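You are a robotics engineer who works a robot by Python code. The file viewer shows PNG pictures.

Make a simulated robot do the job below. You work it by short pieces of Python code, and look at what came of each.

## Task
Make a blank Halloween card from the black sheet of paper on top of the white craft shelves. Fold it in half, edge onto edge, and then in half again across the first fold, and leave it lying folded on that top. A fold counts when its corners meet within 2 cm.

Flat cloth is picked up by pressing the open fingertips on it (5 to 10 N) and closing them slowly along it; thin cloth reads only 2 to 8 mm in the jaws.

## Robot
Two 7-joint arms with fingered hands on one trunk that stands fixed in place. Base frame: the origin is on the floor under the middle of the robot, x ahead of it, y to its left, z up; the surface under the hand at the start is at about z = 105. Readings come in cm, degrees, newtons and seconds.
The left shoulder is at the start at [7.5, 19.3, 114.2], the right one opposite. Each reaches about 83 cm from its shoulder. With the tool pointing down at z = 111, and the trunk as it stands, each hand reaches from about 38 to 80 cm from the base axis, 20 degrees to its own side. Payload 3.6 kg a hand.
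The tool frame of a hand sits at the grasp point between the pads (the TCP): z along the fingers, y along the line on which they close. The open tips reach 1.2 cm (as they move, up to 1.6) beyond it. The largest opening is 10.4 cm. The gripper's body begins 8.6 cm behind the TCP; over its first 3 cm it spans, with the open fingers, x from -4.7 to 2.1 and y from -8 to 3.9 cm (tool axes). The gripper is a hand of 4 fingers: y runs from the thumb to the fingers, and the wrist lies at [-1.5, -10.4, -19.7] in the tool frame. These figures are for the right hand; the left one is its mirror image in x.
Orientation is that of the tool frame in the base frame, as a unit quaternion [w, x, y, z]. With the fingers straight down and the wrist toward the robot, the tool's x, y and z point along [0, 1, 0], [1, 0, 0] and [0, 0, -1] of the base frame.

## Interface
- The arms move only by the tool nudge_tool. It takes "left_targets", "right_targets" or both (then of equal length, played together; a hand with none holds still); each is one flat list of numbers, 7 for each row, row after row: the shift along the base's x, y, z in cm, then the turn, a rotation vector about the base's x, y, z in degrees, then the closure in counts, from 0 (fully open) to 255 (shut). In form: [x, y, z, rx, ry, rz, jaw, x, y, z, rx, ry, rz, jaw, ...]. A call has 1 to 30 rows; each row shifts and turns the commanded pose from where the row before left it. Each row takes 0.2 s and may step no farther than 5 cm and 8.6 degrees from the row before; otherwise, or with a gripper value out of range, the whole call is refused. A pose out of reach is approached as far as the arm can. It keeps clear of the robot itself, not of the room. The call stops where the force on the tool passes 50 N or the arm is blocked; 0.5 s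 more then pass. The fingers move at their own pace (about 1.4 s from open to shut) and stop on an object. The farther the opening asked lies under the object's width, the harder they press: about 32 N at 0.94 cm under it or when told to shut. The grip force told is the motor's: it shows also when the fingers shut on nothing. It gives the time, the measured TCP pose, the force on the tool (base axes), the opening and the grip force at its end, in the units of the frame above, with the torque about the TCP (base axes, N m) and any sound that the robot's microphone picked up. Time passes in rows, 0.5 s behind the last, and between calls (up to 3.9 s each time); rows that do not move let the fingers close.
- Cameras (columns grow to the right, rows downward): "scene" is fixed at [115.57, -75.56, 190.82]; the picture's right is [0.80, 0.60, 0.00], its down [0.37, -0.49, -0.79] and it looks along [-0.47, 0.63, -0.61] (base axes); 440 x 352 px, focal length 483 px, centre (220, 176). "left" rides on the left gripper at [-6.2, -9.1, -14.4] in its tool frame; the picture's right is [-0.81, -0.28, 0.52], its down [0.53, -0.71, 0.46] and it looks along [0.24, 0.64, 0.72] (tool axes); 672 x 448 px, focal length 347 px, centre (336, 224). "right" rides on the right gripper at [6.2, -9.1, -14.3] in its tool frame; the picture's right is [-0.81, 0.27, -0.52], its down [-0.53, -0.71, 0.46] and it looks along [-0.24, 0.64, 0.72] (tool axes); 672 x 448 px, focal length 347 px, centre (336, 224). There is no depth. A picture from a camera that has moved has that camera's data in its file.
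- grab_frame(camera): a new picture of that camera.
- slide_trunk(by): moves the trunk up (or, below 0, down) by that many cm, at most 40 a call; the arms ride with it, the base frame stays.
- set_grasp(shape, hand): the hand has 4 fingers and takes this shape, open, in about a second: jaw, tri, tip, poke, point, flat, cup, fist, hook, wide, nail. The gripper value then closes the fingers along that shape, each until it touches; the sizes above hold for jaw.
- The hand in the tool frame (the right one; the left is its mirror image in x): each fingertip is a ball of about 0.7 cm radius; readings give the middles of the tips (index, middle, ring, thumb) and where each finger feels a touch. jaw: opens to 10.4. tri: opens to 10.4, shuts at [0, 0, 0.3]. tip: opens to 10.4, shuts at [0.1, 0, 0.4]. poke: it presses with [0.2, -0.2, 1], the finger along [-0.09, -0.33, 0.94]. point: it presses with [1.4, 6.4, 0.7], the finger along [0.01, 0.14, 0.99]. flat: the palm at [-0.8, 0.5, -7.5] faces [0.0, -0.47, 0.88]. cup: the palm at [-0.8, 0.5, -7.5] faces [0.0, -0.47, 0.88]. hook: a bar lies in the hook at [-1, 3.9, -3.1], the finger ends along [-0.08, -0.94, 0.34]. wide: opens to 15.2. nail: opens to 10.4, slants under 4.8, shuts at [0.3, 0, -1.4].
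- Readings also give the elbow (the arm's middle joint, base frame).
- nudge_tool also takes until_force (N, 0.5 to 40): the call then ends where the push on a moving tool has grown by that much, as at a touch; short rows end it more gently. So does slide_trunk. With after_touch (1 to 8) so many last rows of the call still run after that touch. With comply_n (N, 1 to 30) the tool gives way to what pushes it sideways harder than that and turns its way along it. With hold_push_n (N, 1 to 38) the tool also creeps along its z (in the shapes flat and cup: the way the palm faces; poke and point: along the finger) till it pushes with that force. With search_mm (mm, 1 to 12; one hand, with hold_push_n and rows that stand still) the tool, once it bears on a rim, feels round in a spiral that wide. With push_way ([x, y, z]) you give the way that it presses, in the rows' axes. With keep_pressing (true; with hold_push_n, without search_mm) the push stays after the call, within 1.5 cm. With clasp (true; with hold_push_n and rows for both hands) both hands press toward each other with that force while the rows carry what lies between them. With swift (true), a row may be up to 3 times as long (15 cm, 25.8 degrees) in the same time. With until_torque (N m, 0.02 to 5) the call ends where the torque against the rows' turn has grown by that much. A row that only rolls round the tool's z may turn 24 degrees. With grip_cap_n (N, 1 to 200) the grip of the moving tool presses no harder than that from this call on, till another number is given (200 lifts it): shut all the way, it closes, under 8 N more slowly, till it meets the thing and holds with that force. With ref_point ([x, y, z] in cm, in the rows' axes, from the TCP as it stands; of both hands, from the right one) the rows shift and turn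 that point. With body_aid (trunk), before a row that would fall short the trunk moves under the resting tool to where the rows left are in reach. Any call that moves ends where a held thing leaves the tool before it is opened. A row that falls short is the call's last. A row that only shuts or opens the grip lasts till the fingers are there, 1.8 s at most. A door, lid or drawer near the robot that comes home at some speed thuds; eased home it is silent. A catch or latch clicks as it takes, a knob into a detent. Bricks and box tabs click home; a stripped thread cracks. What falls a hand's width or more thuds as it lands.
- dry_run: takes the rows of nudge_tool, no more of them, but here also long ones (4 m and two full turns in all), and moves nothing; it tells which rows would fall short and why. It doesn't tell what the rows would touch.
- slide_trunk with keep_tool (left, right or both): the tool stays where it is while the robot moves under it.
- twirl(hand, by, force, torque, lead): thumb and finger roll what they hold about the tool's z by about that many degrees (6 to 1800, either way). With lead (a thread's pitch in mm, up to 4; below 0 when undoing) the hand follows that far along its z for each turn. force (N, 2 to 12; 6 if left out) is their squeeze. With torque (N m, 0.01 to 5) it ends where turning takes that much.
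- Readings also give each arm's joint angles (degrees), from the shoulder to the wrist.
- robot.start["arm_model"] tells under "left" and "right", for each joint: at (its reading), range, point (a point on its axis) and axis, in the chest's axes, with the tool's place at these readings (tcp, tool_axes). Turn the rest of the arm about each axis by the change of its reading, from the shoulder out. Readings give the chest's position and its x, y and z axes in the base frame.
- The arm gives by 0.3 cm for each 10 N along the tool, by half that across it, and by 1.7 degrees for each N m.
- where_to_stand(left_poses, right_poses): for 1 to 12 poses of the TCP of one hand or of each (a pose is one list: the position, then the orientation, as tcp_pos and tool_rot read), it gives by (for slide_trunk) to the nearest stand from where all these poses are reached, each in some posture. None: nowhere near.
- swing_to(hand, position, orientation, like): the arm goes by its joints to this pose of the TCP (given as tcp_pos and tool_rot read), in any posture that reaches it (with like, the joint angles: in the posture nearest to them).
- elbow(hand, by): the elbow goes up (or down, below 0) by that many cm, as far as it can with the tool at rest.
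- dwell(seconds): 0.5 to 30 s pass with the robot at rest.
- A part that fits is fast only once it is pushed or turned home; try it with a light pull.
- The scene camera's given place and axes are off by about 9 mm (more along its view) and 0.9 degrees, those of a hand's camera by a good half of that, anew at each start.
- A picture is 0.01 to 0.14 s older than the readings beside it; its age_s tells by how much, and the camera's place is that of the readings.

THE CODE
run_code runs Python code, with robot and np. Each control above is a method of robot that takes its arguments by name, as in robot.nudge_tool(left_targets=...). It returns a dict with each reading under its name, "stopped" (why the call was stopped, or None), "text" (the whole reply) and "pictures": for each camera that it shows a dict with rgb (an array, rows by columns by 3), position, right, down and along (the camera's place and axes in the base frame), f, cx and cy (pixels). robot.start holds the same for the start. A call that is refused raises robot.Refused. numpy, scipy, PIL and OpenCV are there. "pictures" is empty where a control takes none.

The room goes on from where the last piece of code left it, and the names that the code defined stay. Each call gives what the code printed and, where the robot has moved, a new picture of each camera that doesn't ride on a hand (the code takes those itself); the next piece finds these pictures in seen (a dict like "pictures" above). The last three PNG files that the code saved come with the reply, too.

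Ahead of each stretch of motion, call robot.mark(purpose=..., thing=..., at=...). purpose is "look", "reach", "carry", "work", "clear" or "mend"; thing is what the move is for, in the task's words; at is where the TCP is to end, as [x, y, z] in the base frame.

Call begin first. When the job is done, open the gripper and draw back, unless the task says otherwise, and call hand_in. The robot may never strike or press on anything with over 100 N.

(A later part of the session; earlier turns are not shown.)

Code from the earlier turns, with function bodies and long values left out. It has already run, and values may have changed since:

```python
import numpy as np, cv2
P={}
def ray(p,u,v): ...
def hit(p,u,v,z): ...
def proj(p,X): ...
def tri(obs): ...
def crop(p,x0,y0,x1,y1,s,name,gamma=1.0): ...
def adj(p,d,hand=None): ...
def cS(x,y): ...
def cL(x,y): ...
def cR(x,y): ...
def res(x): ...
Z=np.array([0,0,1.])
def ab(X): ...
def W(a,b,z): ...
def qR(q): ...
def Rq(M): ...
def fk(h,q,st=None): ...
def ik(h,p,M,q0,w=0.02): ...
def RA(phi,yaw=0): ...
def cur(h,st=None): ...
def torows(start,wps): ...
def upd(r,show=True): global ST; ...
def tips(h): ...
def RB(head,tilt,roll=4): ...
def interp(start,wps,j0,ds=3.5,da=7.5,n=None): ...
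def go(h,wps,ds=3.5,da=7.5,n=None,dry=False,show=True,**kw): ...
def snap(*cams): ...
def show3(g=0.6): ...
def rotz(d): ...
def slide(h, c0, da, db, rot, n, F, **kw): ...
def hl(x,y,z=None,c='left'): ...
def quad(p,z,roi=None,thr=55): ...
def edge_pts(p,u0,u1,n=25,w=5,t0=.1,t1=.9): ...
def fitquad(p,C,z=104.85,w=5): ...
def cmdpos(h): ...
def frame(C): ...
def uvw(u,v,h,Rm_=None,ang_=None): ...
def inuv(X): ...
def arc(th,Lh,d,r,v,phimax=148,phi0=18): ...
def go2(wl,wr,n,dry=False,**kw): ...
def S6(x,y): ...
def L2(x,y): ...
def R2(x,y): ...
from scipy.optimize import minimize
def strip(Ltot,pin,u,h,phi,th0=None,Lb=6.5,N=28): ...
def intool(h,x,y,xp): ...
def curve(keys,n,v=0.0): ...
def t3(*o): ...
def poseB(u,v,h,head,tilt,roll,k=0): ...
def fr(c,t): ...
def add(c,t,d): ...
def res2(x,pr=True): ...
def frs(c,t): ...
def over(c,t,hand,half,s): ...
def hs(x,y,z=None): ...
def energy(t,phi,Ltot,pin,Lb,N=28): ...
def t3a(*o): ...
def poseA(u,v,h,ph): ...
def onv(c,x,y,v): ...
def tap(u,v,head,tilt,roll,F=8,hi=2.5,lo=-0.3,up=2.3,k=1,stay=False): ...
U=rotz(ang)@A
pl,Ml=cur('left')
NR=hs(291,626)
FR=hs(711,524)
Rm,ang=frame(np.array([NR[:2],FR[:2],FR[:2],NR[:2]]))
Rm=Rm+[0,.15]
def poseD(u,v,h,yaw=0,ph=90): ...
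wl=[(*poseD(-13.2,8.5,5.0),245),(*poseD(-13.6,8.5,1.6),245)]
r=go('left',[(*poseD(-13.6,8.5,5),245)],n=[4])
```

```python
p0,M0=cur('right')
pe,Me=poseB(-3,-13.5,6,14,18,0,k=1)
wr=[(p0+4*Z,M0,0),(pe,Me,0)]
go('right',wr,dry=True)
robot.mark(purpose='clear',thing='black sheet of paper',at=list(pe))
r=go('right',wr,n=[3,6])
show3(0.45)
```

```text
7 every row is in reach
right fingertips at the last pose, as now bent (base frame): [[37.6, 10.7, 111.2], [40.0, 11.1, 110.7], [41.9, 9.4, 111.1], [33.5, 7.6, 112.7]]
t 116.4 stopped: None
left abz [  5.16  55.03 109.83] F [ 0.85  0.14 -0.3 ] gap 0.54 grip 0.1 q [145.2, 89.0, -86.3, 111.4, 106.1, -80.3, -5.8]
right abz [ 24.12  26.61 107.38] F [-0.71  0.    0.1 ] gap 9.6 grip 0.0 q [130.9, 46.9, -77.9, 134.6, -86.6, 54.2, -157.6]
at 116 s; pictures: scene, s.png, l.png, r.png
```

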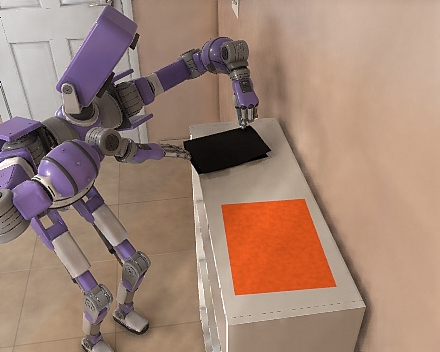

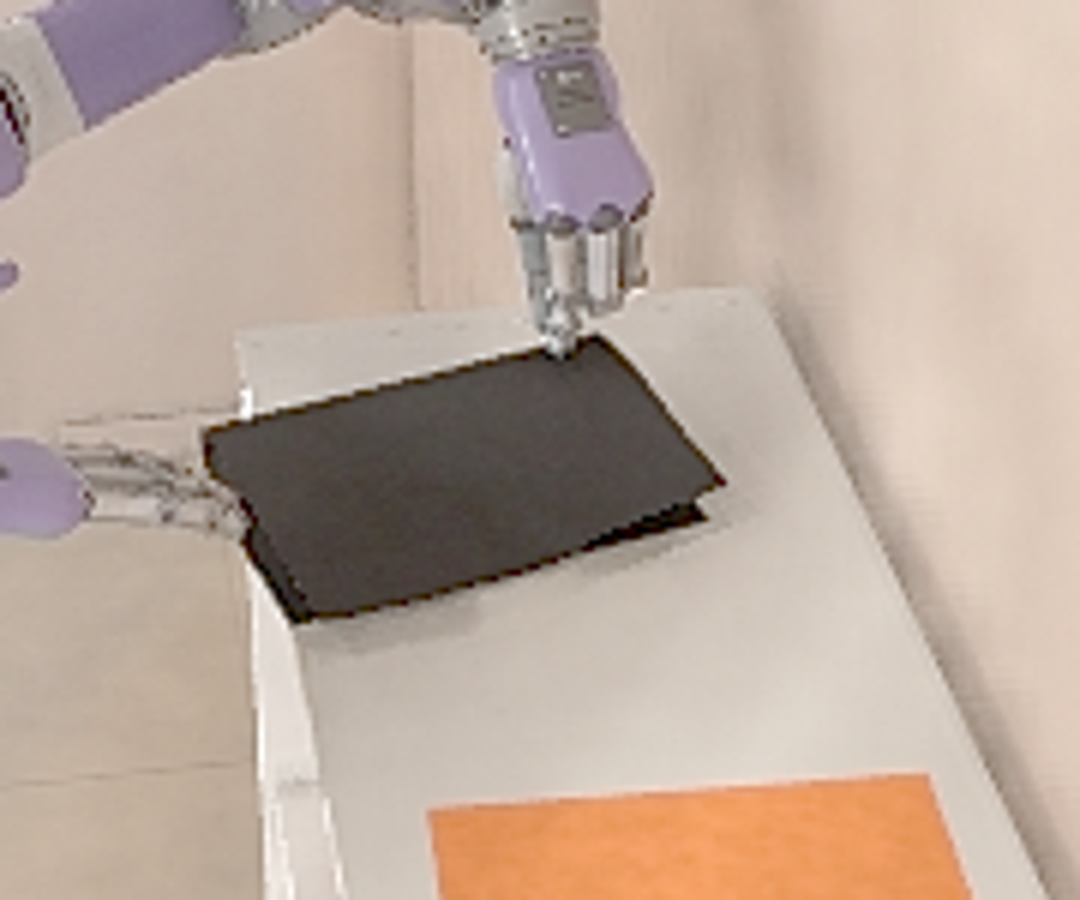

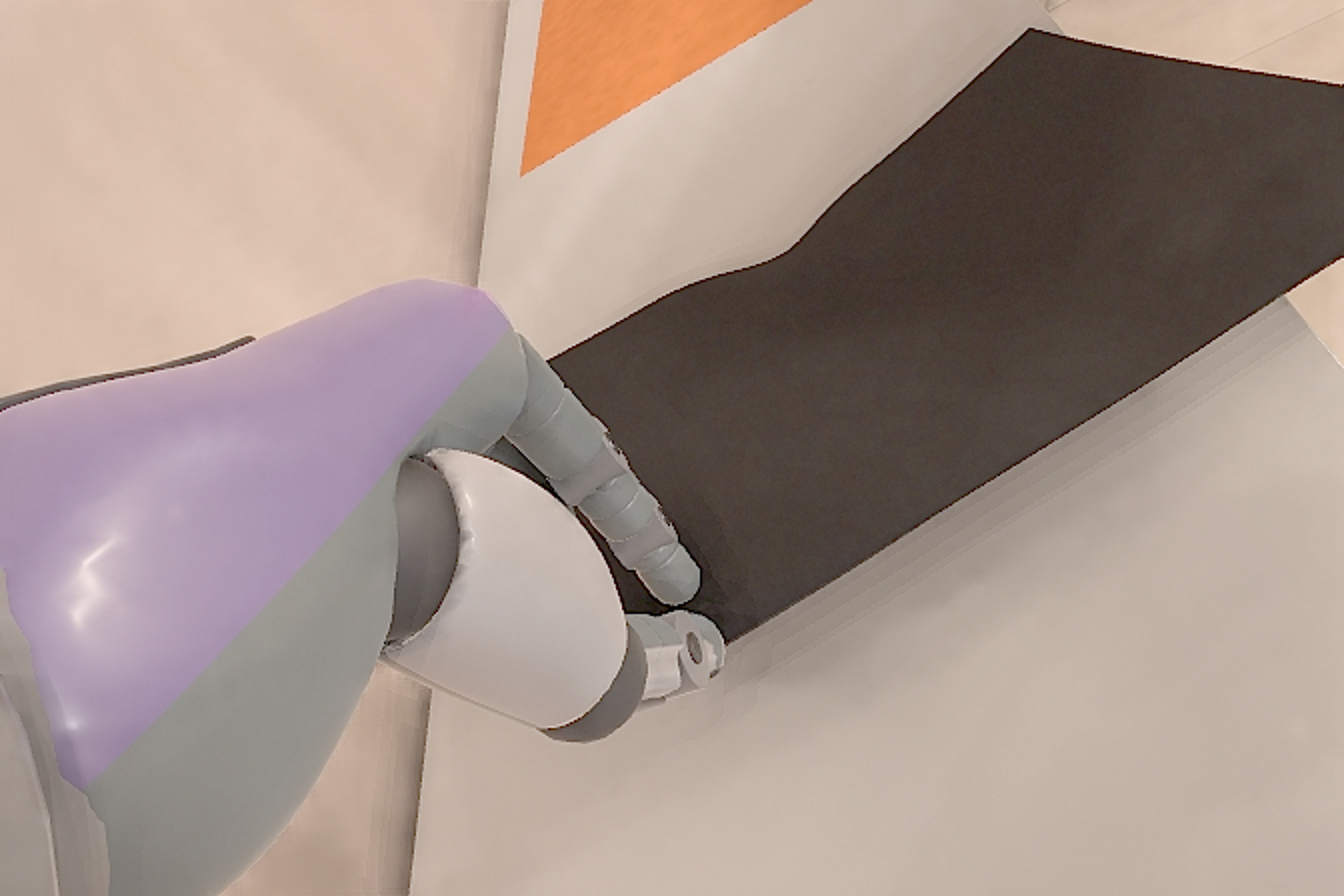

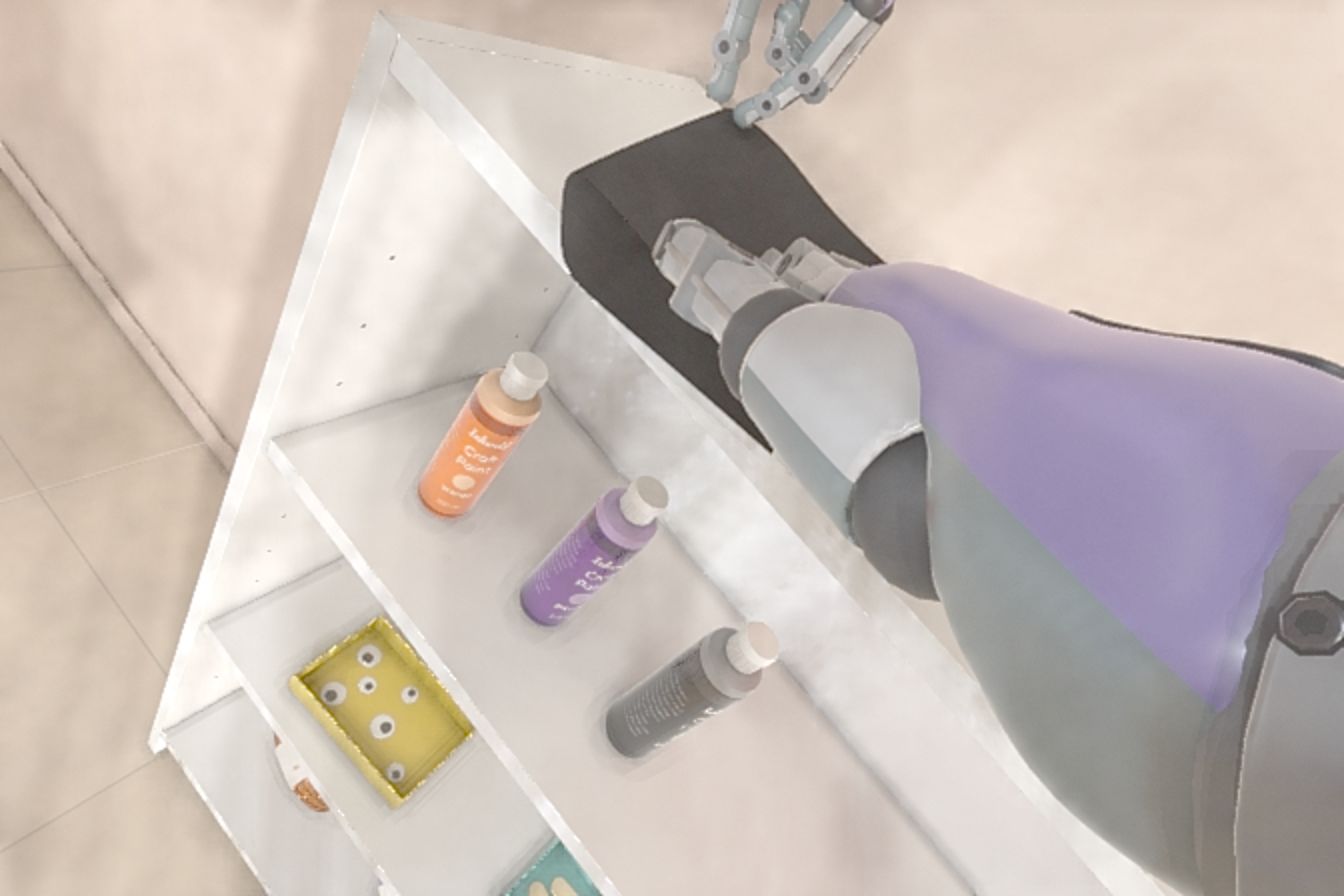

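```python
NR=hs(293,626);FR=hs(710,519);print(NR,FR)
Rm,ang=frame(np.array([NR[:2],FR[:2],FR[:2],NR[:2]]));Rm=Rm+[0,.15];print(Rm,ang)
print('near profile',[onv('right',x,y,-11.45) for x,y in [(775,452),(700,392),(620,322),(570,272),(561,240),(563,185),(578,170),(620,215),(655,255)]])
print('far profile',[onv('right',x,y,11.45) for x,y in [(725,108),(757,125),(790,160),(825,205),(880,262)]])
print('NL',t3(L2(1030,27),S6(309,620)),'FL',[inuv(hit(P['scene'],150+728/6,70+482/6,z)) for z in (106.5,107,107.5,108)])
crop(P['right'],265,40,460,240,6,'r.png',0.35)
```

```text
[ 22.97  38.77 104.95] [ 17.39  60.89 104.95]
[20.18 49.98] 14.163810954596771
near profile [array([ -0.06, -11.45,   0.19]), array([ -4.02, -11.45,   0.  ]), array([ -8.35, -11.45,   0.02]), array([-11.14, -11.45,   0.25]), array([-12.11, -11.45,   1.09]), array([-13.12, -11.45,   2.93]), array([-12.91, -11.45,   3.79]), array([-10.71, -11.45,   3.55]), array([ -8.79, -11.45,   3.27])]
far profile [array([-13.88,  11.45,   3.14]), array([-11.6 ,  11.45,   3.69]), array([-8.59, 11.45,  3.46]), array([-5.01, 11.45,  2.86]), array([ 0.17, 11.45,  2.53])]
NL (array([  1.7 , -10.93,   1.29]), [array([ 5.8, -3.2]), array([1.3, 0.1])]) FL [array([-0.67, 12.53,  1.5 ]), array([-0.04, 12.16,  2.  ]), array([ 0.6, 11.8,  2.5]), array([ 1.23, 11.43,  3.  ])]
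at 116 s; pictures: r.png
```

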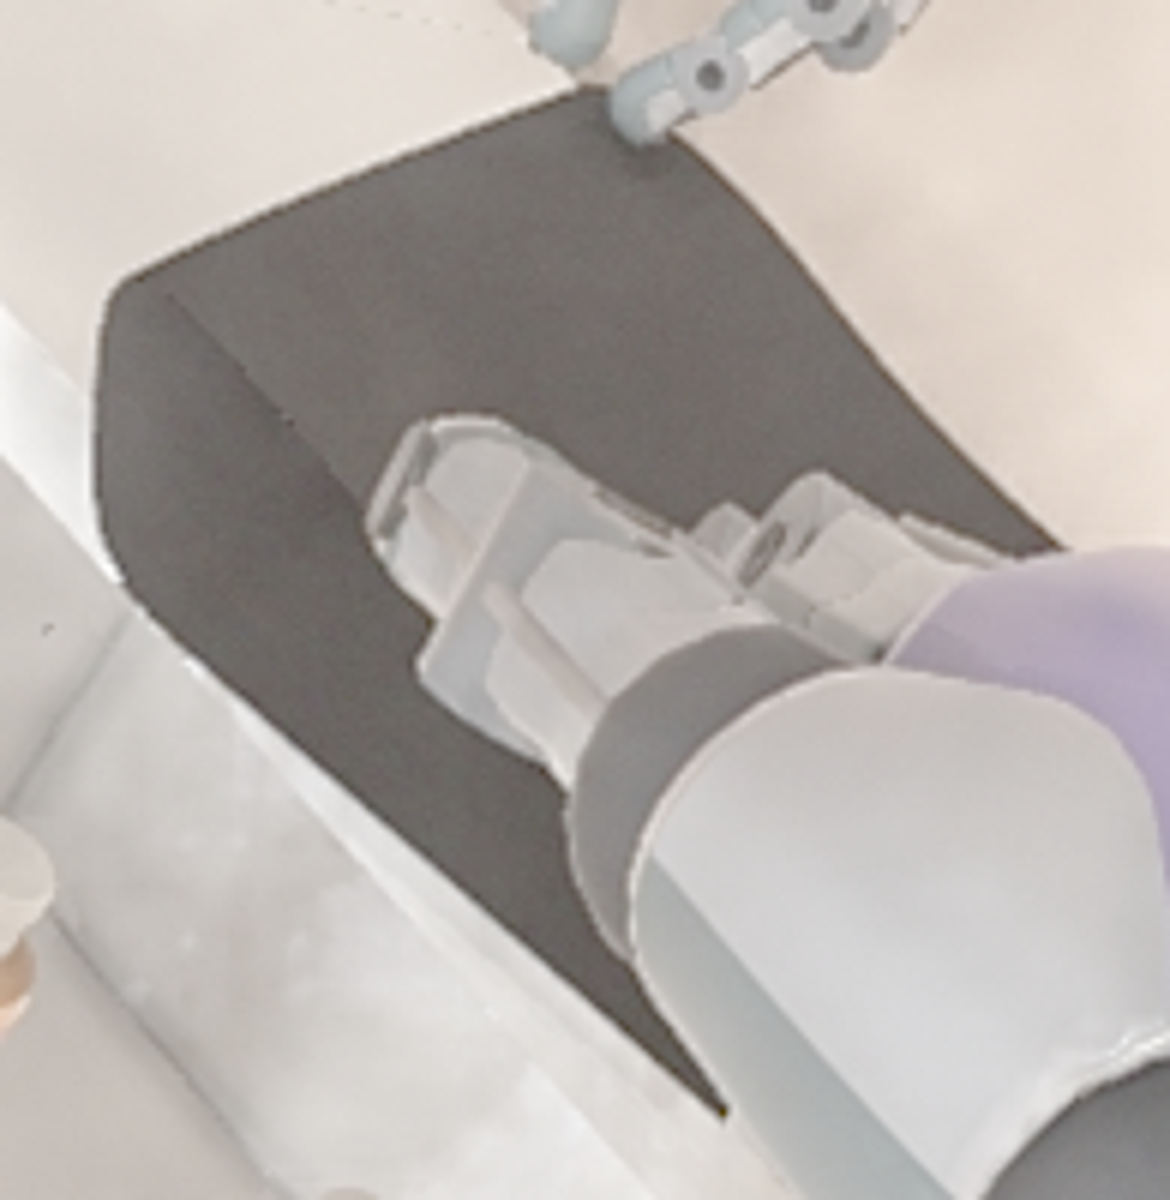

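```python
def chain(rest,k,cell=3.81,fix=1):
    n=len(rest)+1;rest=np.radians(rest)
    def xy(a):
        t=np.cumsum(a);return -np.r_[0,np.cumsum(np.cos(t))]*cell,np.r_[0,np.cumsum(np.sin(t))]*cell
    m=np.ones(n+1)*cell;m[0]=m[-1]=cell/2
    def E(z): 
        y=xy(z[:-1])[1]+z[-1];return .5*k*((z[1:-1]-rest)**2).sum()+(m*y).sum()
    def con(z):
        y=xy(z[:-1])[1]+z[-1];return np.r_[y,y[-1]-y[0],y[-2]-y[1]]
    a0=np.r_[0,np.zeros(n-1),0];c=n//2;a0[c]=2.6;a0[c-1]=.3;a0[c+1]=.3
    s=minimize(E,a0,constraints=[{'type':'ineq','fun':con}],method='SLSQP',options=dict(maxiter=500))
    x_,y_=xy(s.x[:-1]);return np.degrees(s.x[1:-1]).round(),(y_+s.x[-1]).round(1),round(x_[-1],1)
for k in [60,120,300,700]:
    for ty in [30,45,57,75]:
        a,y,xe=chain([0,0,min(ty,120-ty),178-ty,max(0,60-ty),0,0],k)
        a2,y2,xe2=chain([0,max(0,55-ty),178-ty,max(0,55-ty),0],k)
        print(k,ty,'| fold 1',a[2:5],'nose',y[4],'edge',y[-1],xe,'| clean fold 2',a2[1:4],'nose',y2[3],'edge',y2[-1],xe2)
```

```text
60 30 | fold 1 [ 10. 162.  24.] nose 0.6 edge -0.0 -0.1 | clean fold 2 [  8. 164.  22.] nose 0.5 edge -0.0 -0.1
60 45 | fold 1 [ 34. 153.  12.] nose 2.1 edge -0.0 0.4 | clean fold 2 [  4. 166.  18.] nose 0.3 edge 0.0 -0.1
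60 57 | fold 1 [ 58. 142.   1.] nose 3.2 edge 0.0 1.3 | clean fold 2 [  2. 167.  17.] nose 0.2 edge 0.0 -0.1
60 75 | fold 1 [ 56. 139.   6.] nose 3.2 edge -0.0 1.2 | clean fold 2 [  9. 157.  23.] nose 0.6 edge -0.0 -0.2
120 30 | fold 1 [ 19. 155.  25.] nose 1.2 edge -0.0 -0.1 | clean fold 2 [ 17. 155.  23.] nose 1.1 edge -0.0 -0.1
120 45 | fold 1 [ 41. 144.  13.] nose 2.5 edge -0.0 0.7 | clean fold 2 [ 13. 158.  20.] nose 0.9 edge 0.0 -0.1
120 57 | fold 1 [ 60. 135.   3.] nose 3.3 edge -0.0 1.5 | clean fold 2 [  5. 150.  14.] nose 0.4 edge 3.1 -0.4
120 75 | fold 1 [ 58. 129.   9.] nose 3.2 edge 0.0 1.4 | clean fold 2 [  0. 121.   9.] nose 0.0 edge 9.0 -4.5
300 30 | fold 1 [ 23. 148.  26.] nose 1.5 edge -0.0 0.0 | clean fold 2 [ 22. 150.  24.] nose 1.4 edge -0.0 -0.0
300 45 | fold 1 [ 44. 138.  14.] nose 2.6 edge 0.0 0.8 | clean fold 2 [ 12. 145.  16.] nose 0.8 edge 3.1 -0.3
300 57 | fold 1 [ 61. 129.   5.] nose 3.3 edge -0.0 1.6 | clean fold 2 [  0. 129.   4.] nose 0.0 edge 8.5 -3.8
300 75 | fold 1 [ 59. 123.  11.] nose 3.3 edge -0.0 1.4 | clean fold 2 [ -0. 107.   2.] nose -0.0 edge 10.9 -7.9
700 30 | fold 1 [ 25. 145.  26.] nose 1.5 edge -0.0 0.0 | clean fold 2 [ 23. 149.  24.] nose 1.5 edge 0.0 -0.0
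700 45 | fold 1 [ 45. 135.  15.] nose 2.7 edge 0.0 0.8 | clean fold 2 [ 11. 138.  12.] nose 0.7 edge 5.2 -0.9
700 57 | fold 1 [ 61. 127.   6.] nose 3.3 edge -0.0 1.6 | clean fold 2 [ -0. 124.   1.] nose -0.0 edge 9.4 -4.9
700 75 | fold 1 [ 51. 112.   5.] nose 3.0 edge 6.0 1.1 | clean fold 2 [  0. 104.   1.] nose 0.0 edge 11.0 -8.5
at 116 s; pictures: none, as the robot has not moved
```

```python
Pb=dict(P)
robot.mark(purpose='work',thing='black sheet of paper',at=list(poseD(-13.9,7.6,0.7)[0]))
r=go('left',[(*poseD(-13.7,7.6,3.5),245),(*poseD(-14.0,7.6,1.3),245)],n=[2,4])
r=go('left',[(*cur('left'),245)],n=[16],hold_push_n=30,push_way=[0,0,-1])
print([inuv(W(*t)) for t in tips('left')],r.get('left_touch'));snap('right','left');crop(P['right'],230,0,480,240,5,'r0.png',0.35)
r=go('left',[(*poseD(-13.6,7.6,6),245)],n=[5])
snap('scene','right');crop(P['scene'],150,70,330,220,6,'s.png',0.45);crop(P['right'],230,0,480,240,5,'r.png',0.35)
```

```text
t 117.9 stopped: None
left abz [  4.77  54.21 106.67] F [ 0.35 -0.64  0.  ] gap 0.54 grip 0.0 q [142.1, 93.0, -87.7, 116.8, 103.8, -75.8, -4.9]
right abz [ 24.08  26.64 107.37] F [ 1.13 -0.14  0.  ] gap 9.6 grip 0.0 q [131.0, 46.7, -78.0, 134.6, -86.7, 54.3, -157.3]
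t 121.5 stopped: None
left abz [  4.69  54.14 106.05] F [-4.53 -2.4  31.3 ] gap 0.51 grip 3.7 q [140.7, 93.8, -87.6, 117.4, 103.2, -74.0, -5.3]
right abz [ 23.92  26.47 107.42] F [-0.21  0.35  0.1 ] gap 9.6 grip 0.0 q [131.0, 46.7, -78.0, 134.6, -86.7, 54.3, -157.3]
[array([-13.28,   7.76,   0.75]), array([-14.27,   8.58,   6.56]), array([-14.67,  10.33,   7.25]), array([-14.96,   7.83,   0.63])] [[-0.38, 0.82, 1.23], None, None, [-0.26, -1.27, 1.18]]
t 123.0 stopped: stopped in row 5 (left hand): the held thing left the tool; the commanded pose is now the measured one
left abz [  5.03  54.26 109.01] F [-0.78  0.49 -0.1 ] gap 0.46 grip 0.0 q [141.3, 90.9, -83.5, 115.1, 104.9, -78.6, -3.7]
right abz [ 24.1   26.52 107.46] F [-0.07 -0.07 -0.3 ] gap 9.6 grip 0.1 q [131.1, 46.7, -77.9, 134.6, -86.6, 54.4, -157.3]
at 123 s; pictures: scene, r0.png, s.png, r.png
```

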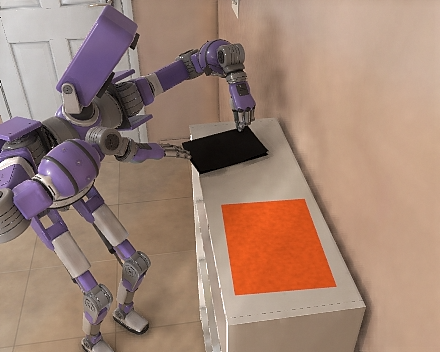

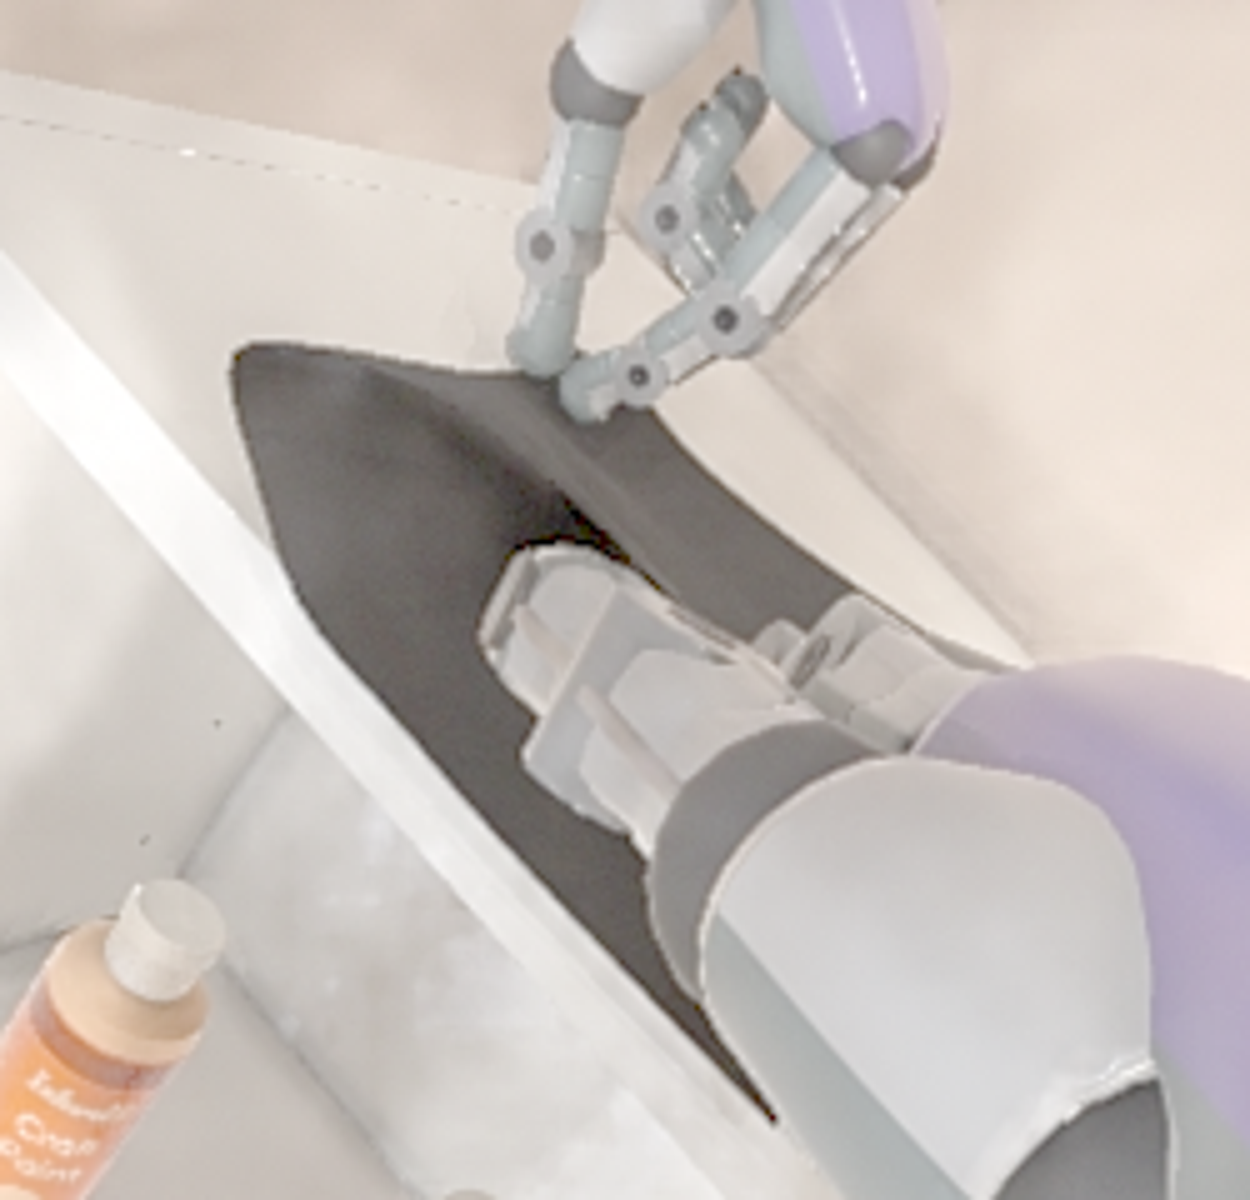

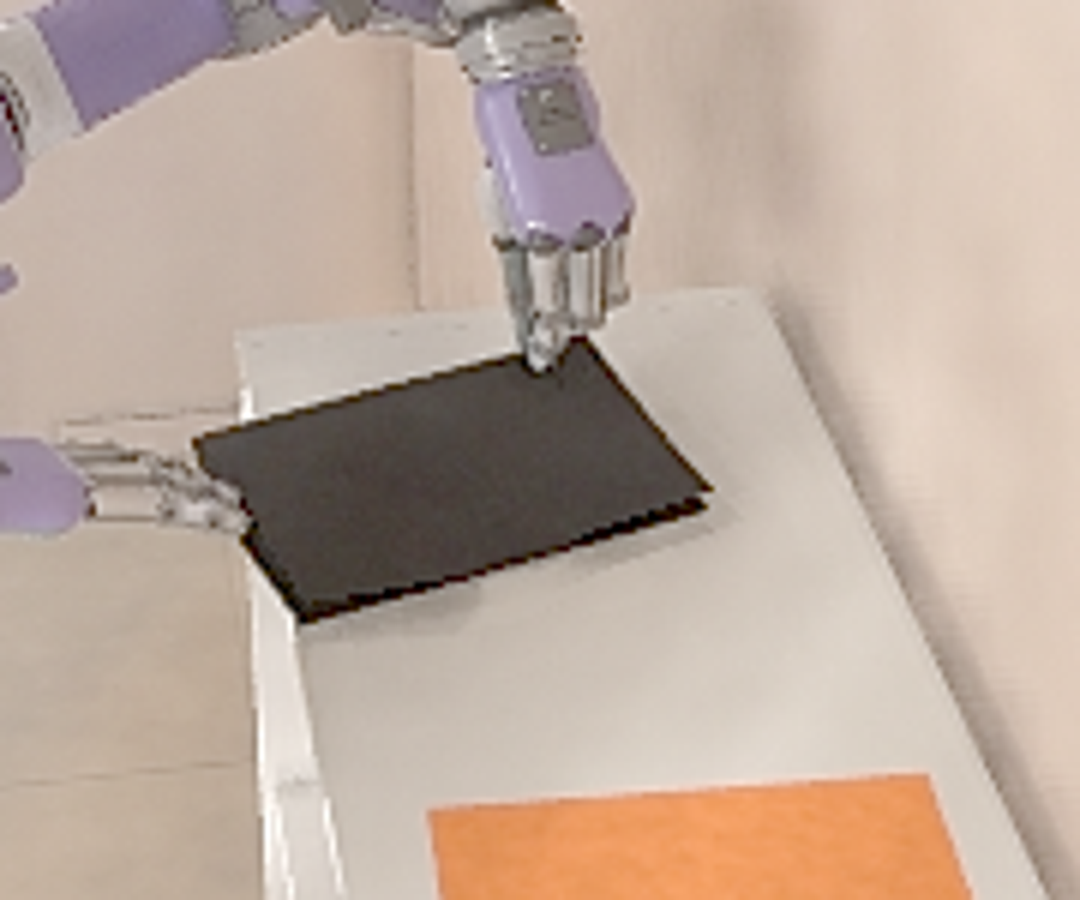

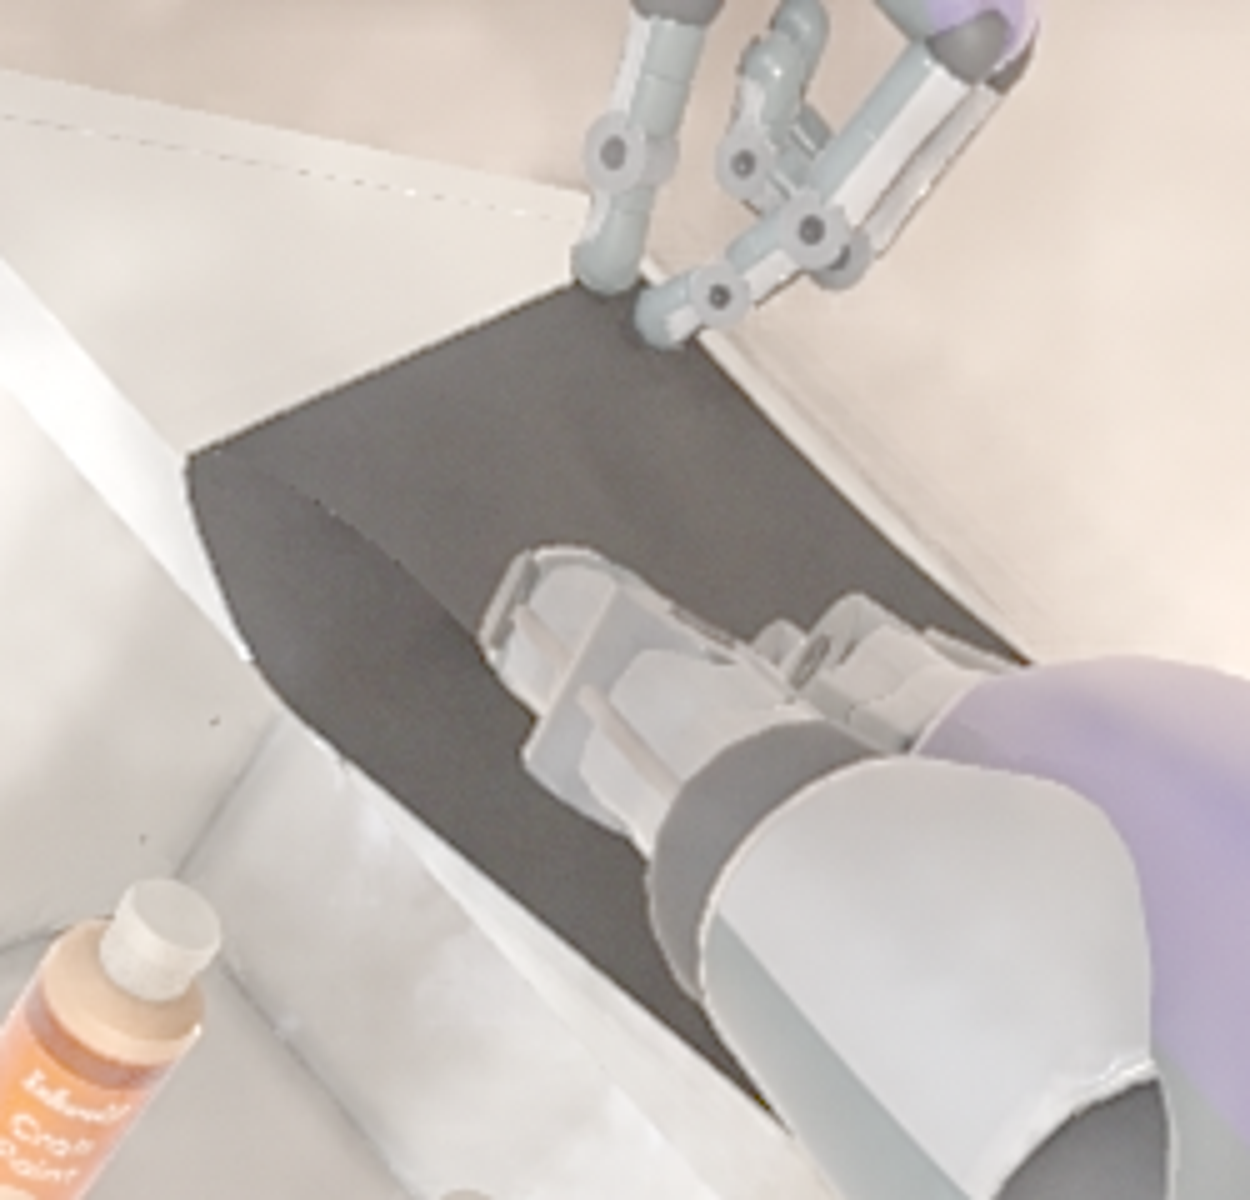

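```python
r=go('left',[(*poseD(-11,5,7.5),200)],n=[4])
snap('scene','right','left');crop(P['scene'],150,70,330,220,6,'s.png',0.45);crop(P['right'],230,0,480,240,5,'r.png',0.35);crop(P['left'],0,0,672,448,2,'l.png',0.45)
```

```text
t 124.5 stopped: None
left abz [  8.26  52.1  112.95] F [-0.21  0.07  0.6 ] gap 2.18 grip 0.0 q [143.7, 83.3, -79.3, 114.4, 105.3, -83.0, 4.6]
right abz [ 24.1   26.52 107.44] F [ 0.14 -0.57 -0.7 ] gap 9.6 grip 0.1 q [131.1, 46.7, -77.9, 134.6, -86.6, 54.4, -157.3]
at 124 s; pictures: scene, s.png, r.png, l.png
```

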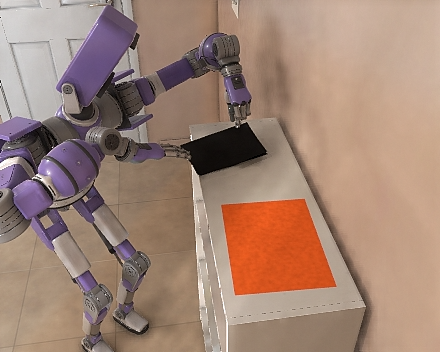

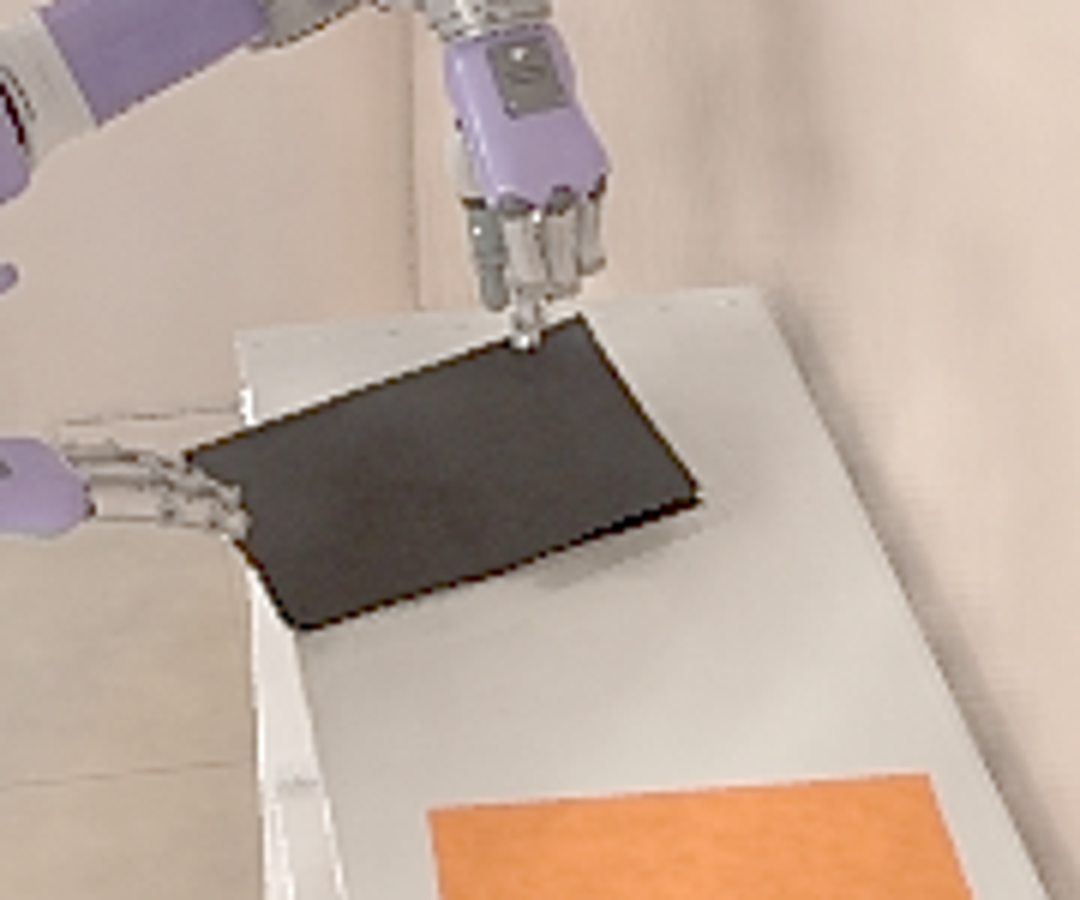

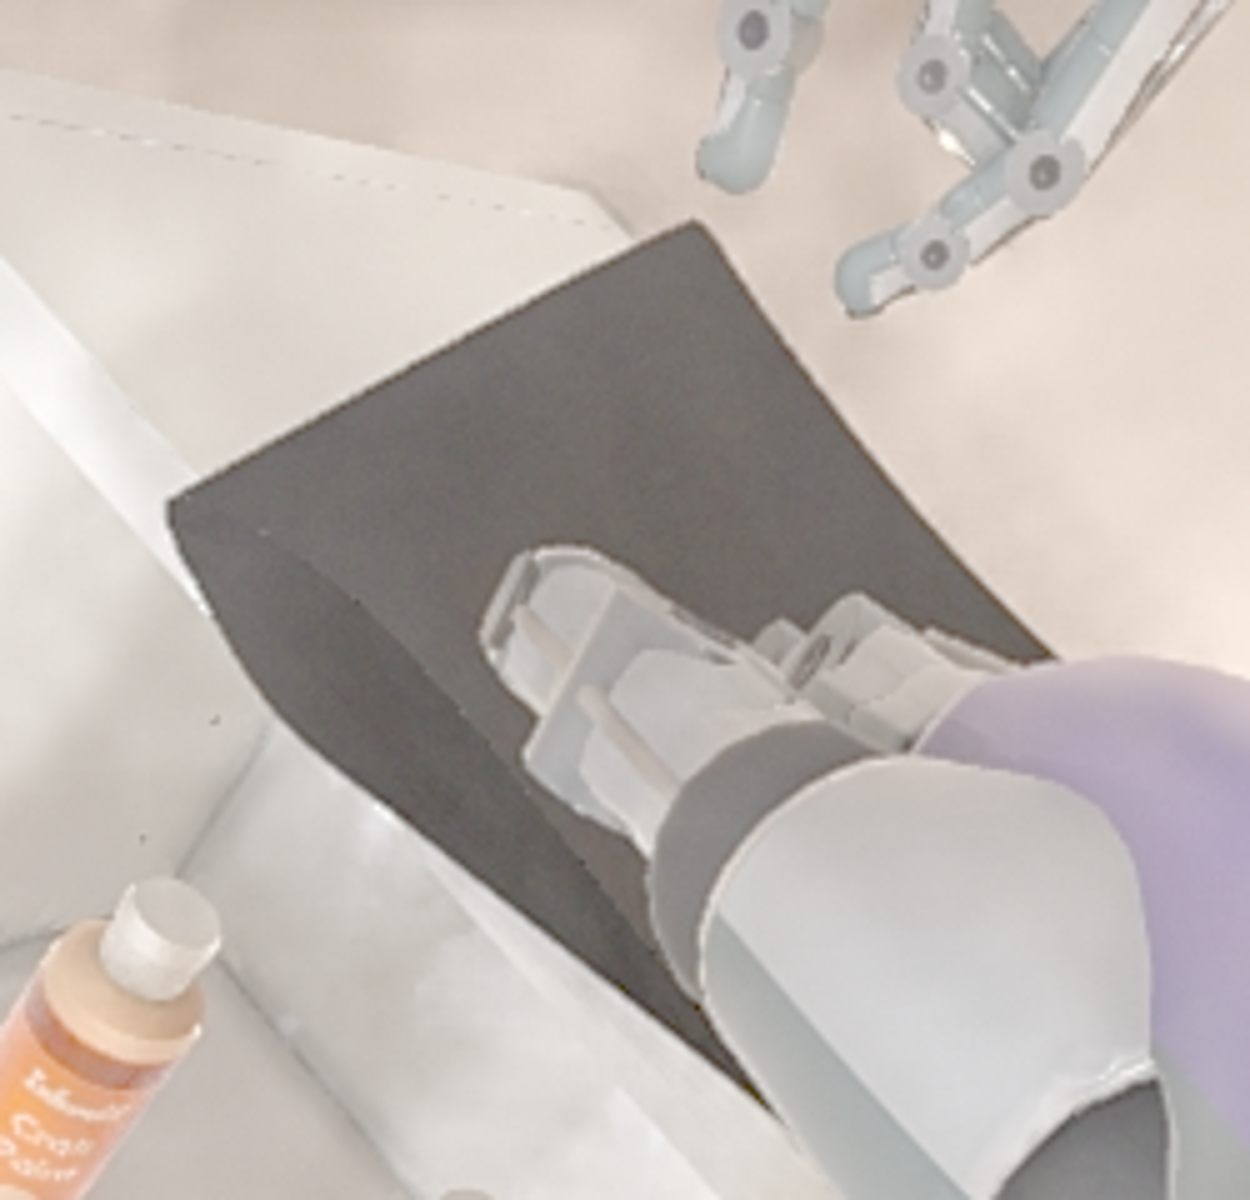

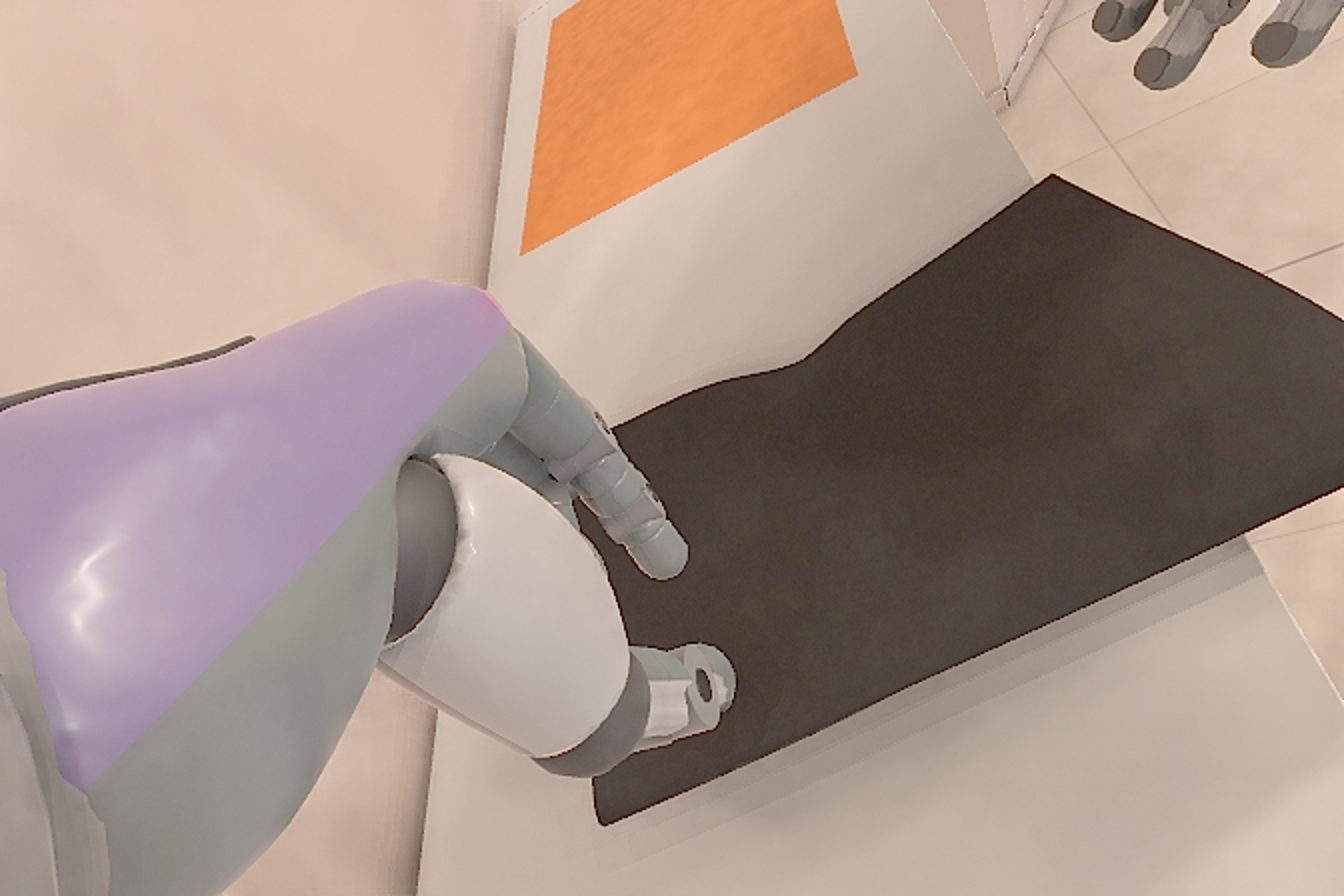

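```python
def R5(x,y): return ((230+x/5)*2,(y/5)*2)
NRl=t3a(L2(1052,174),S6(303,632));print(NRl,hs(303,632),hs(702,503))
NR=hs(303,632);FR=hs(702,503)
Rm,ang=frame(np.array([NR[:2],FR[:2],FR[:2],NR[:2]]));Rm=Rm+[0,.15];print(Rm,ang)
print('near nose',t3(R2(*R5(167,505)),S6(184,455)),'far nose',t3(R2(*R5(695,221)),S6(582,315),L2(603,825)))
print('near profile',[onv('right',*R5(x,y),-11.45) for x,y in [(780,1120),(600,970),(390,812),(280,715),(215,620),(167,505),(265,535),(360,603),(470,720),(620,905)]])
print('far profile',[onv('right',*R5(x,y),11.45) for x,y in [(695,221),(760,310),(860,440),(960,555),(1055,657)]])
```

```text
(array([ 24.09,  38.82, 105.45]), [array([-4.6,  1.9]), array([-1.1, -0.1])]) [ 23.53  39.19 104.95] [ 15.93  60.81 104.95]
[19.73 50.15] 19.358067420394807
near nose (array([-14.63, -11.22,   1.71]), [array([-0.2,  1.9]), array([ 0. , -0.5])]) far nose (array([-12.63,  11.46,   4.63]), [array([-0.2,  0.9]), array([ 0.1, -0.5]), array([ 1.2, -0.5])])
near profile [array([ -1.2 , -11.45,   0.16]), array([ -5.12, -11.45,   0.28]), array([ -9.32, -11.45,   0.17]), array([-11.59, -11.45,   0.32]), array([-13.18, -11.45,   0.94]), array([-14.63, -11.45,   1.97]), array([-13.18, -11.45,   2.6 ]), array([-11.49, -11.45,   2.71]), array([ -9.17, -11.45,   2.34]), array([ -5.58, -11.45,   1.45])]
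far profile [array([-12.67,  11.45,   4.73]), array([-10.13,  11.45,   4.16]), array([-6.16, 11.45,  3.39]), array([-2.27, 11.45,  2.85]), array([ 1.43, 11.45,  2.47])]
at 124 s; pictures: none, as the robot has not moved
```

```python
snap('scene','right','left');crop(P['scene'],170,110,290,190,11,'s.png',0.45);crop(P['right'],230,0,480,240,5,'r.png',0.35);crop(P['left'],0,0,672,448,2,'l.png',0.45)
```

```text
at 124 s; pictures: s.png, r.png, l.png
```

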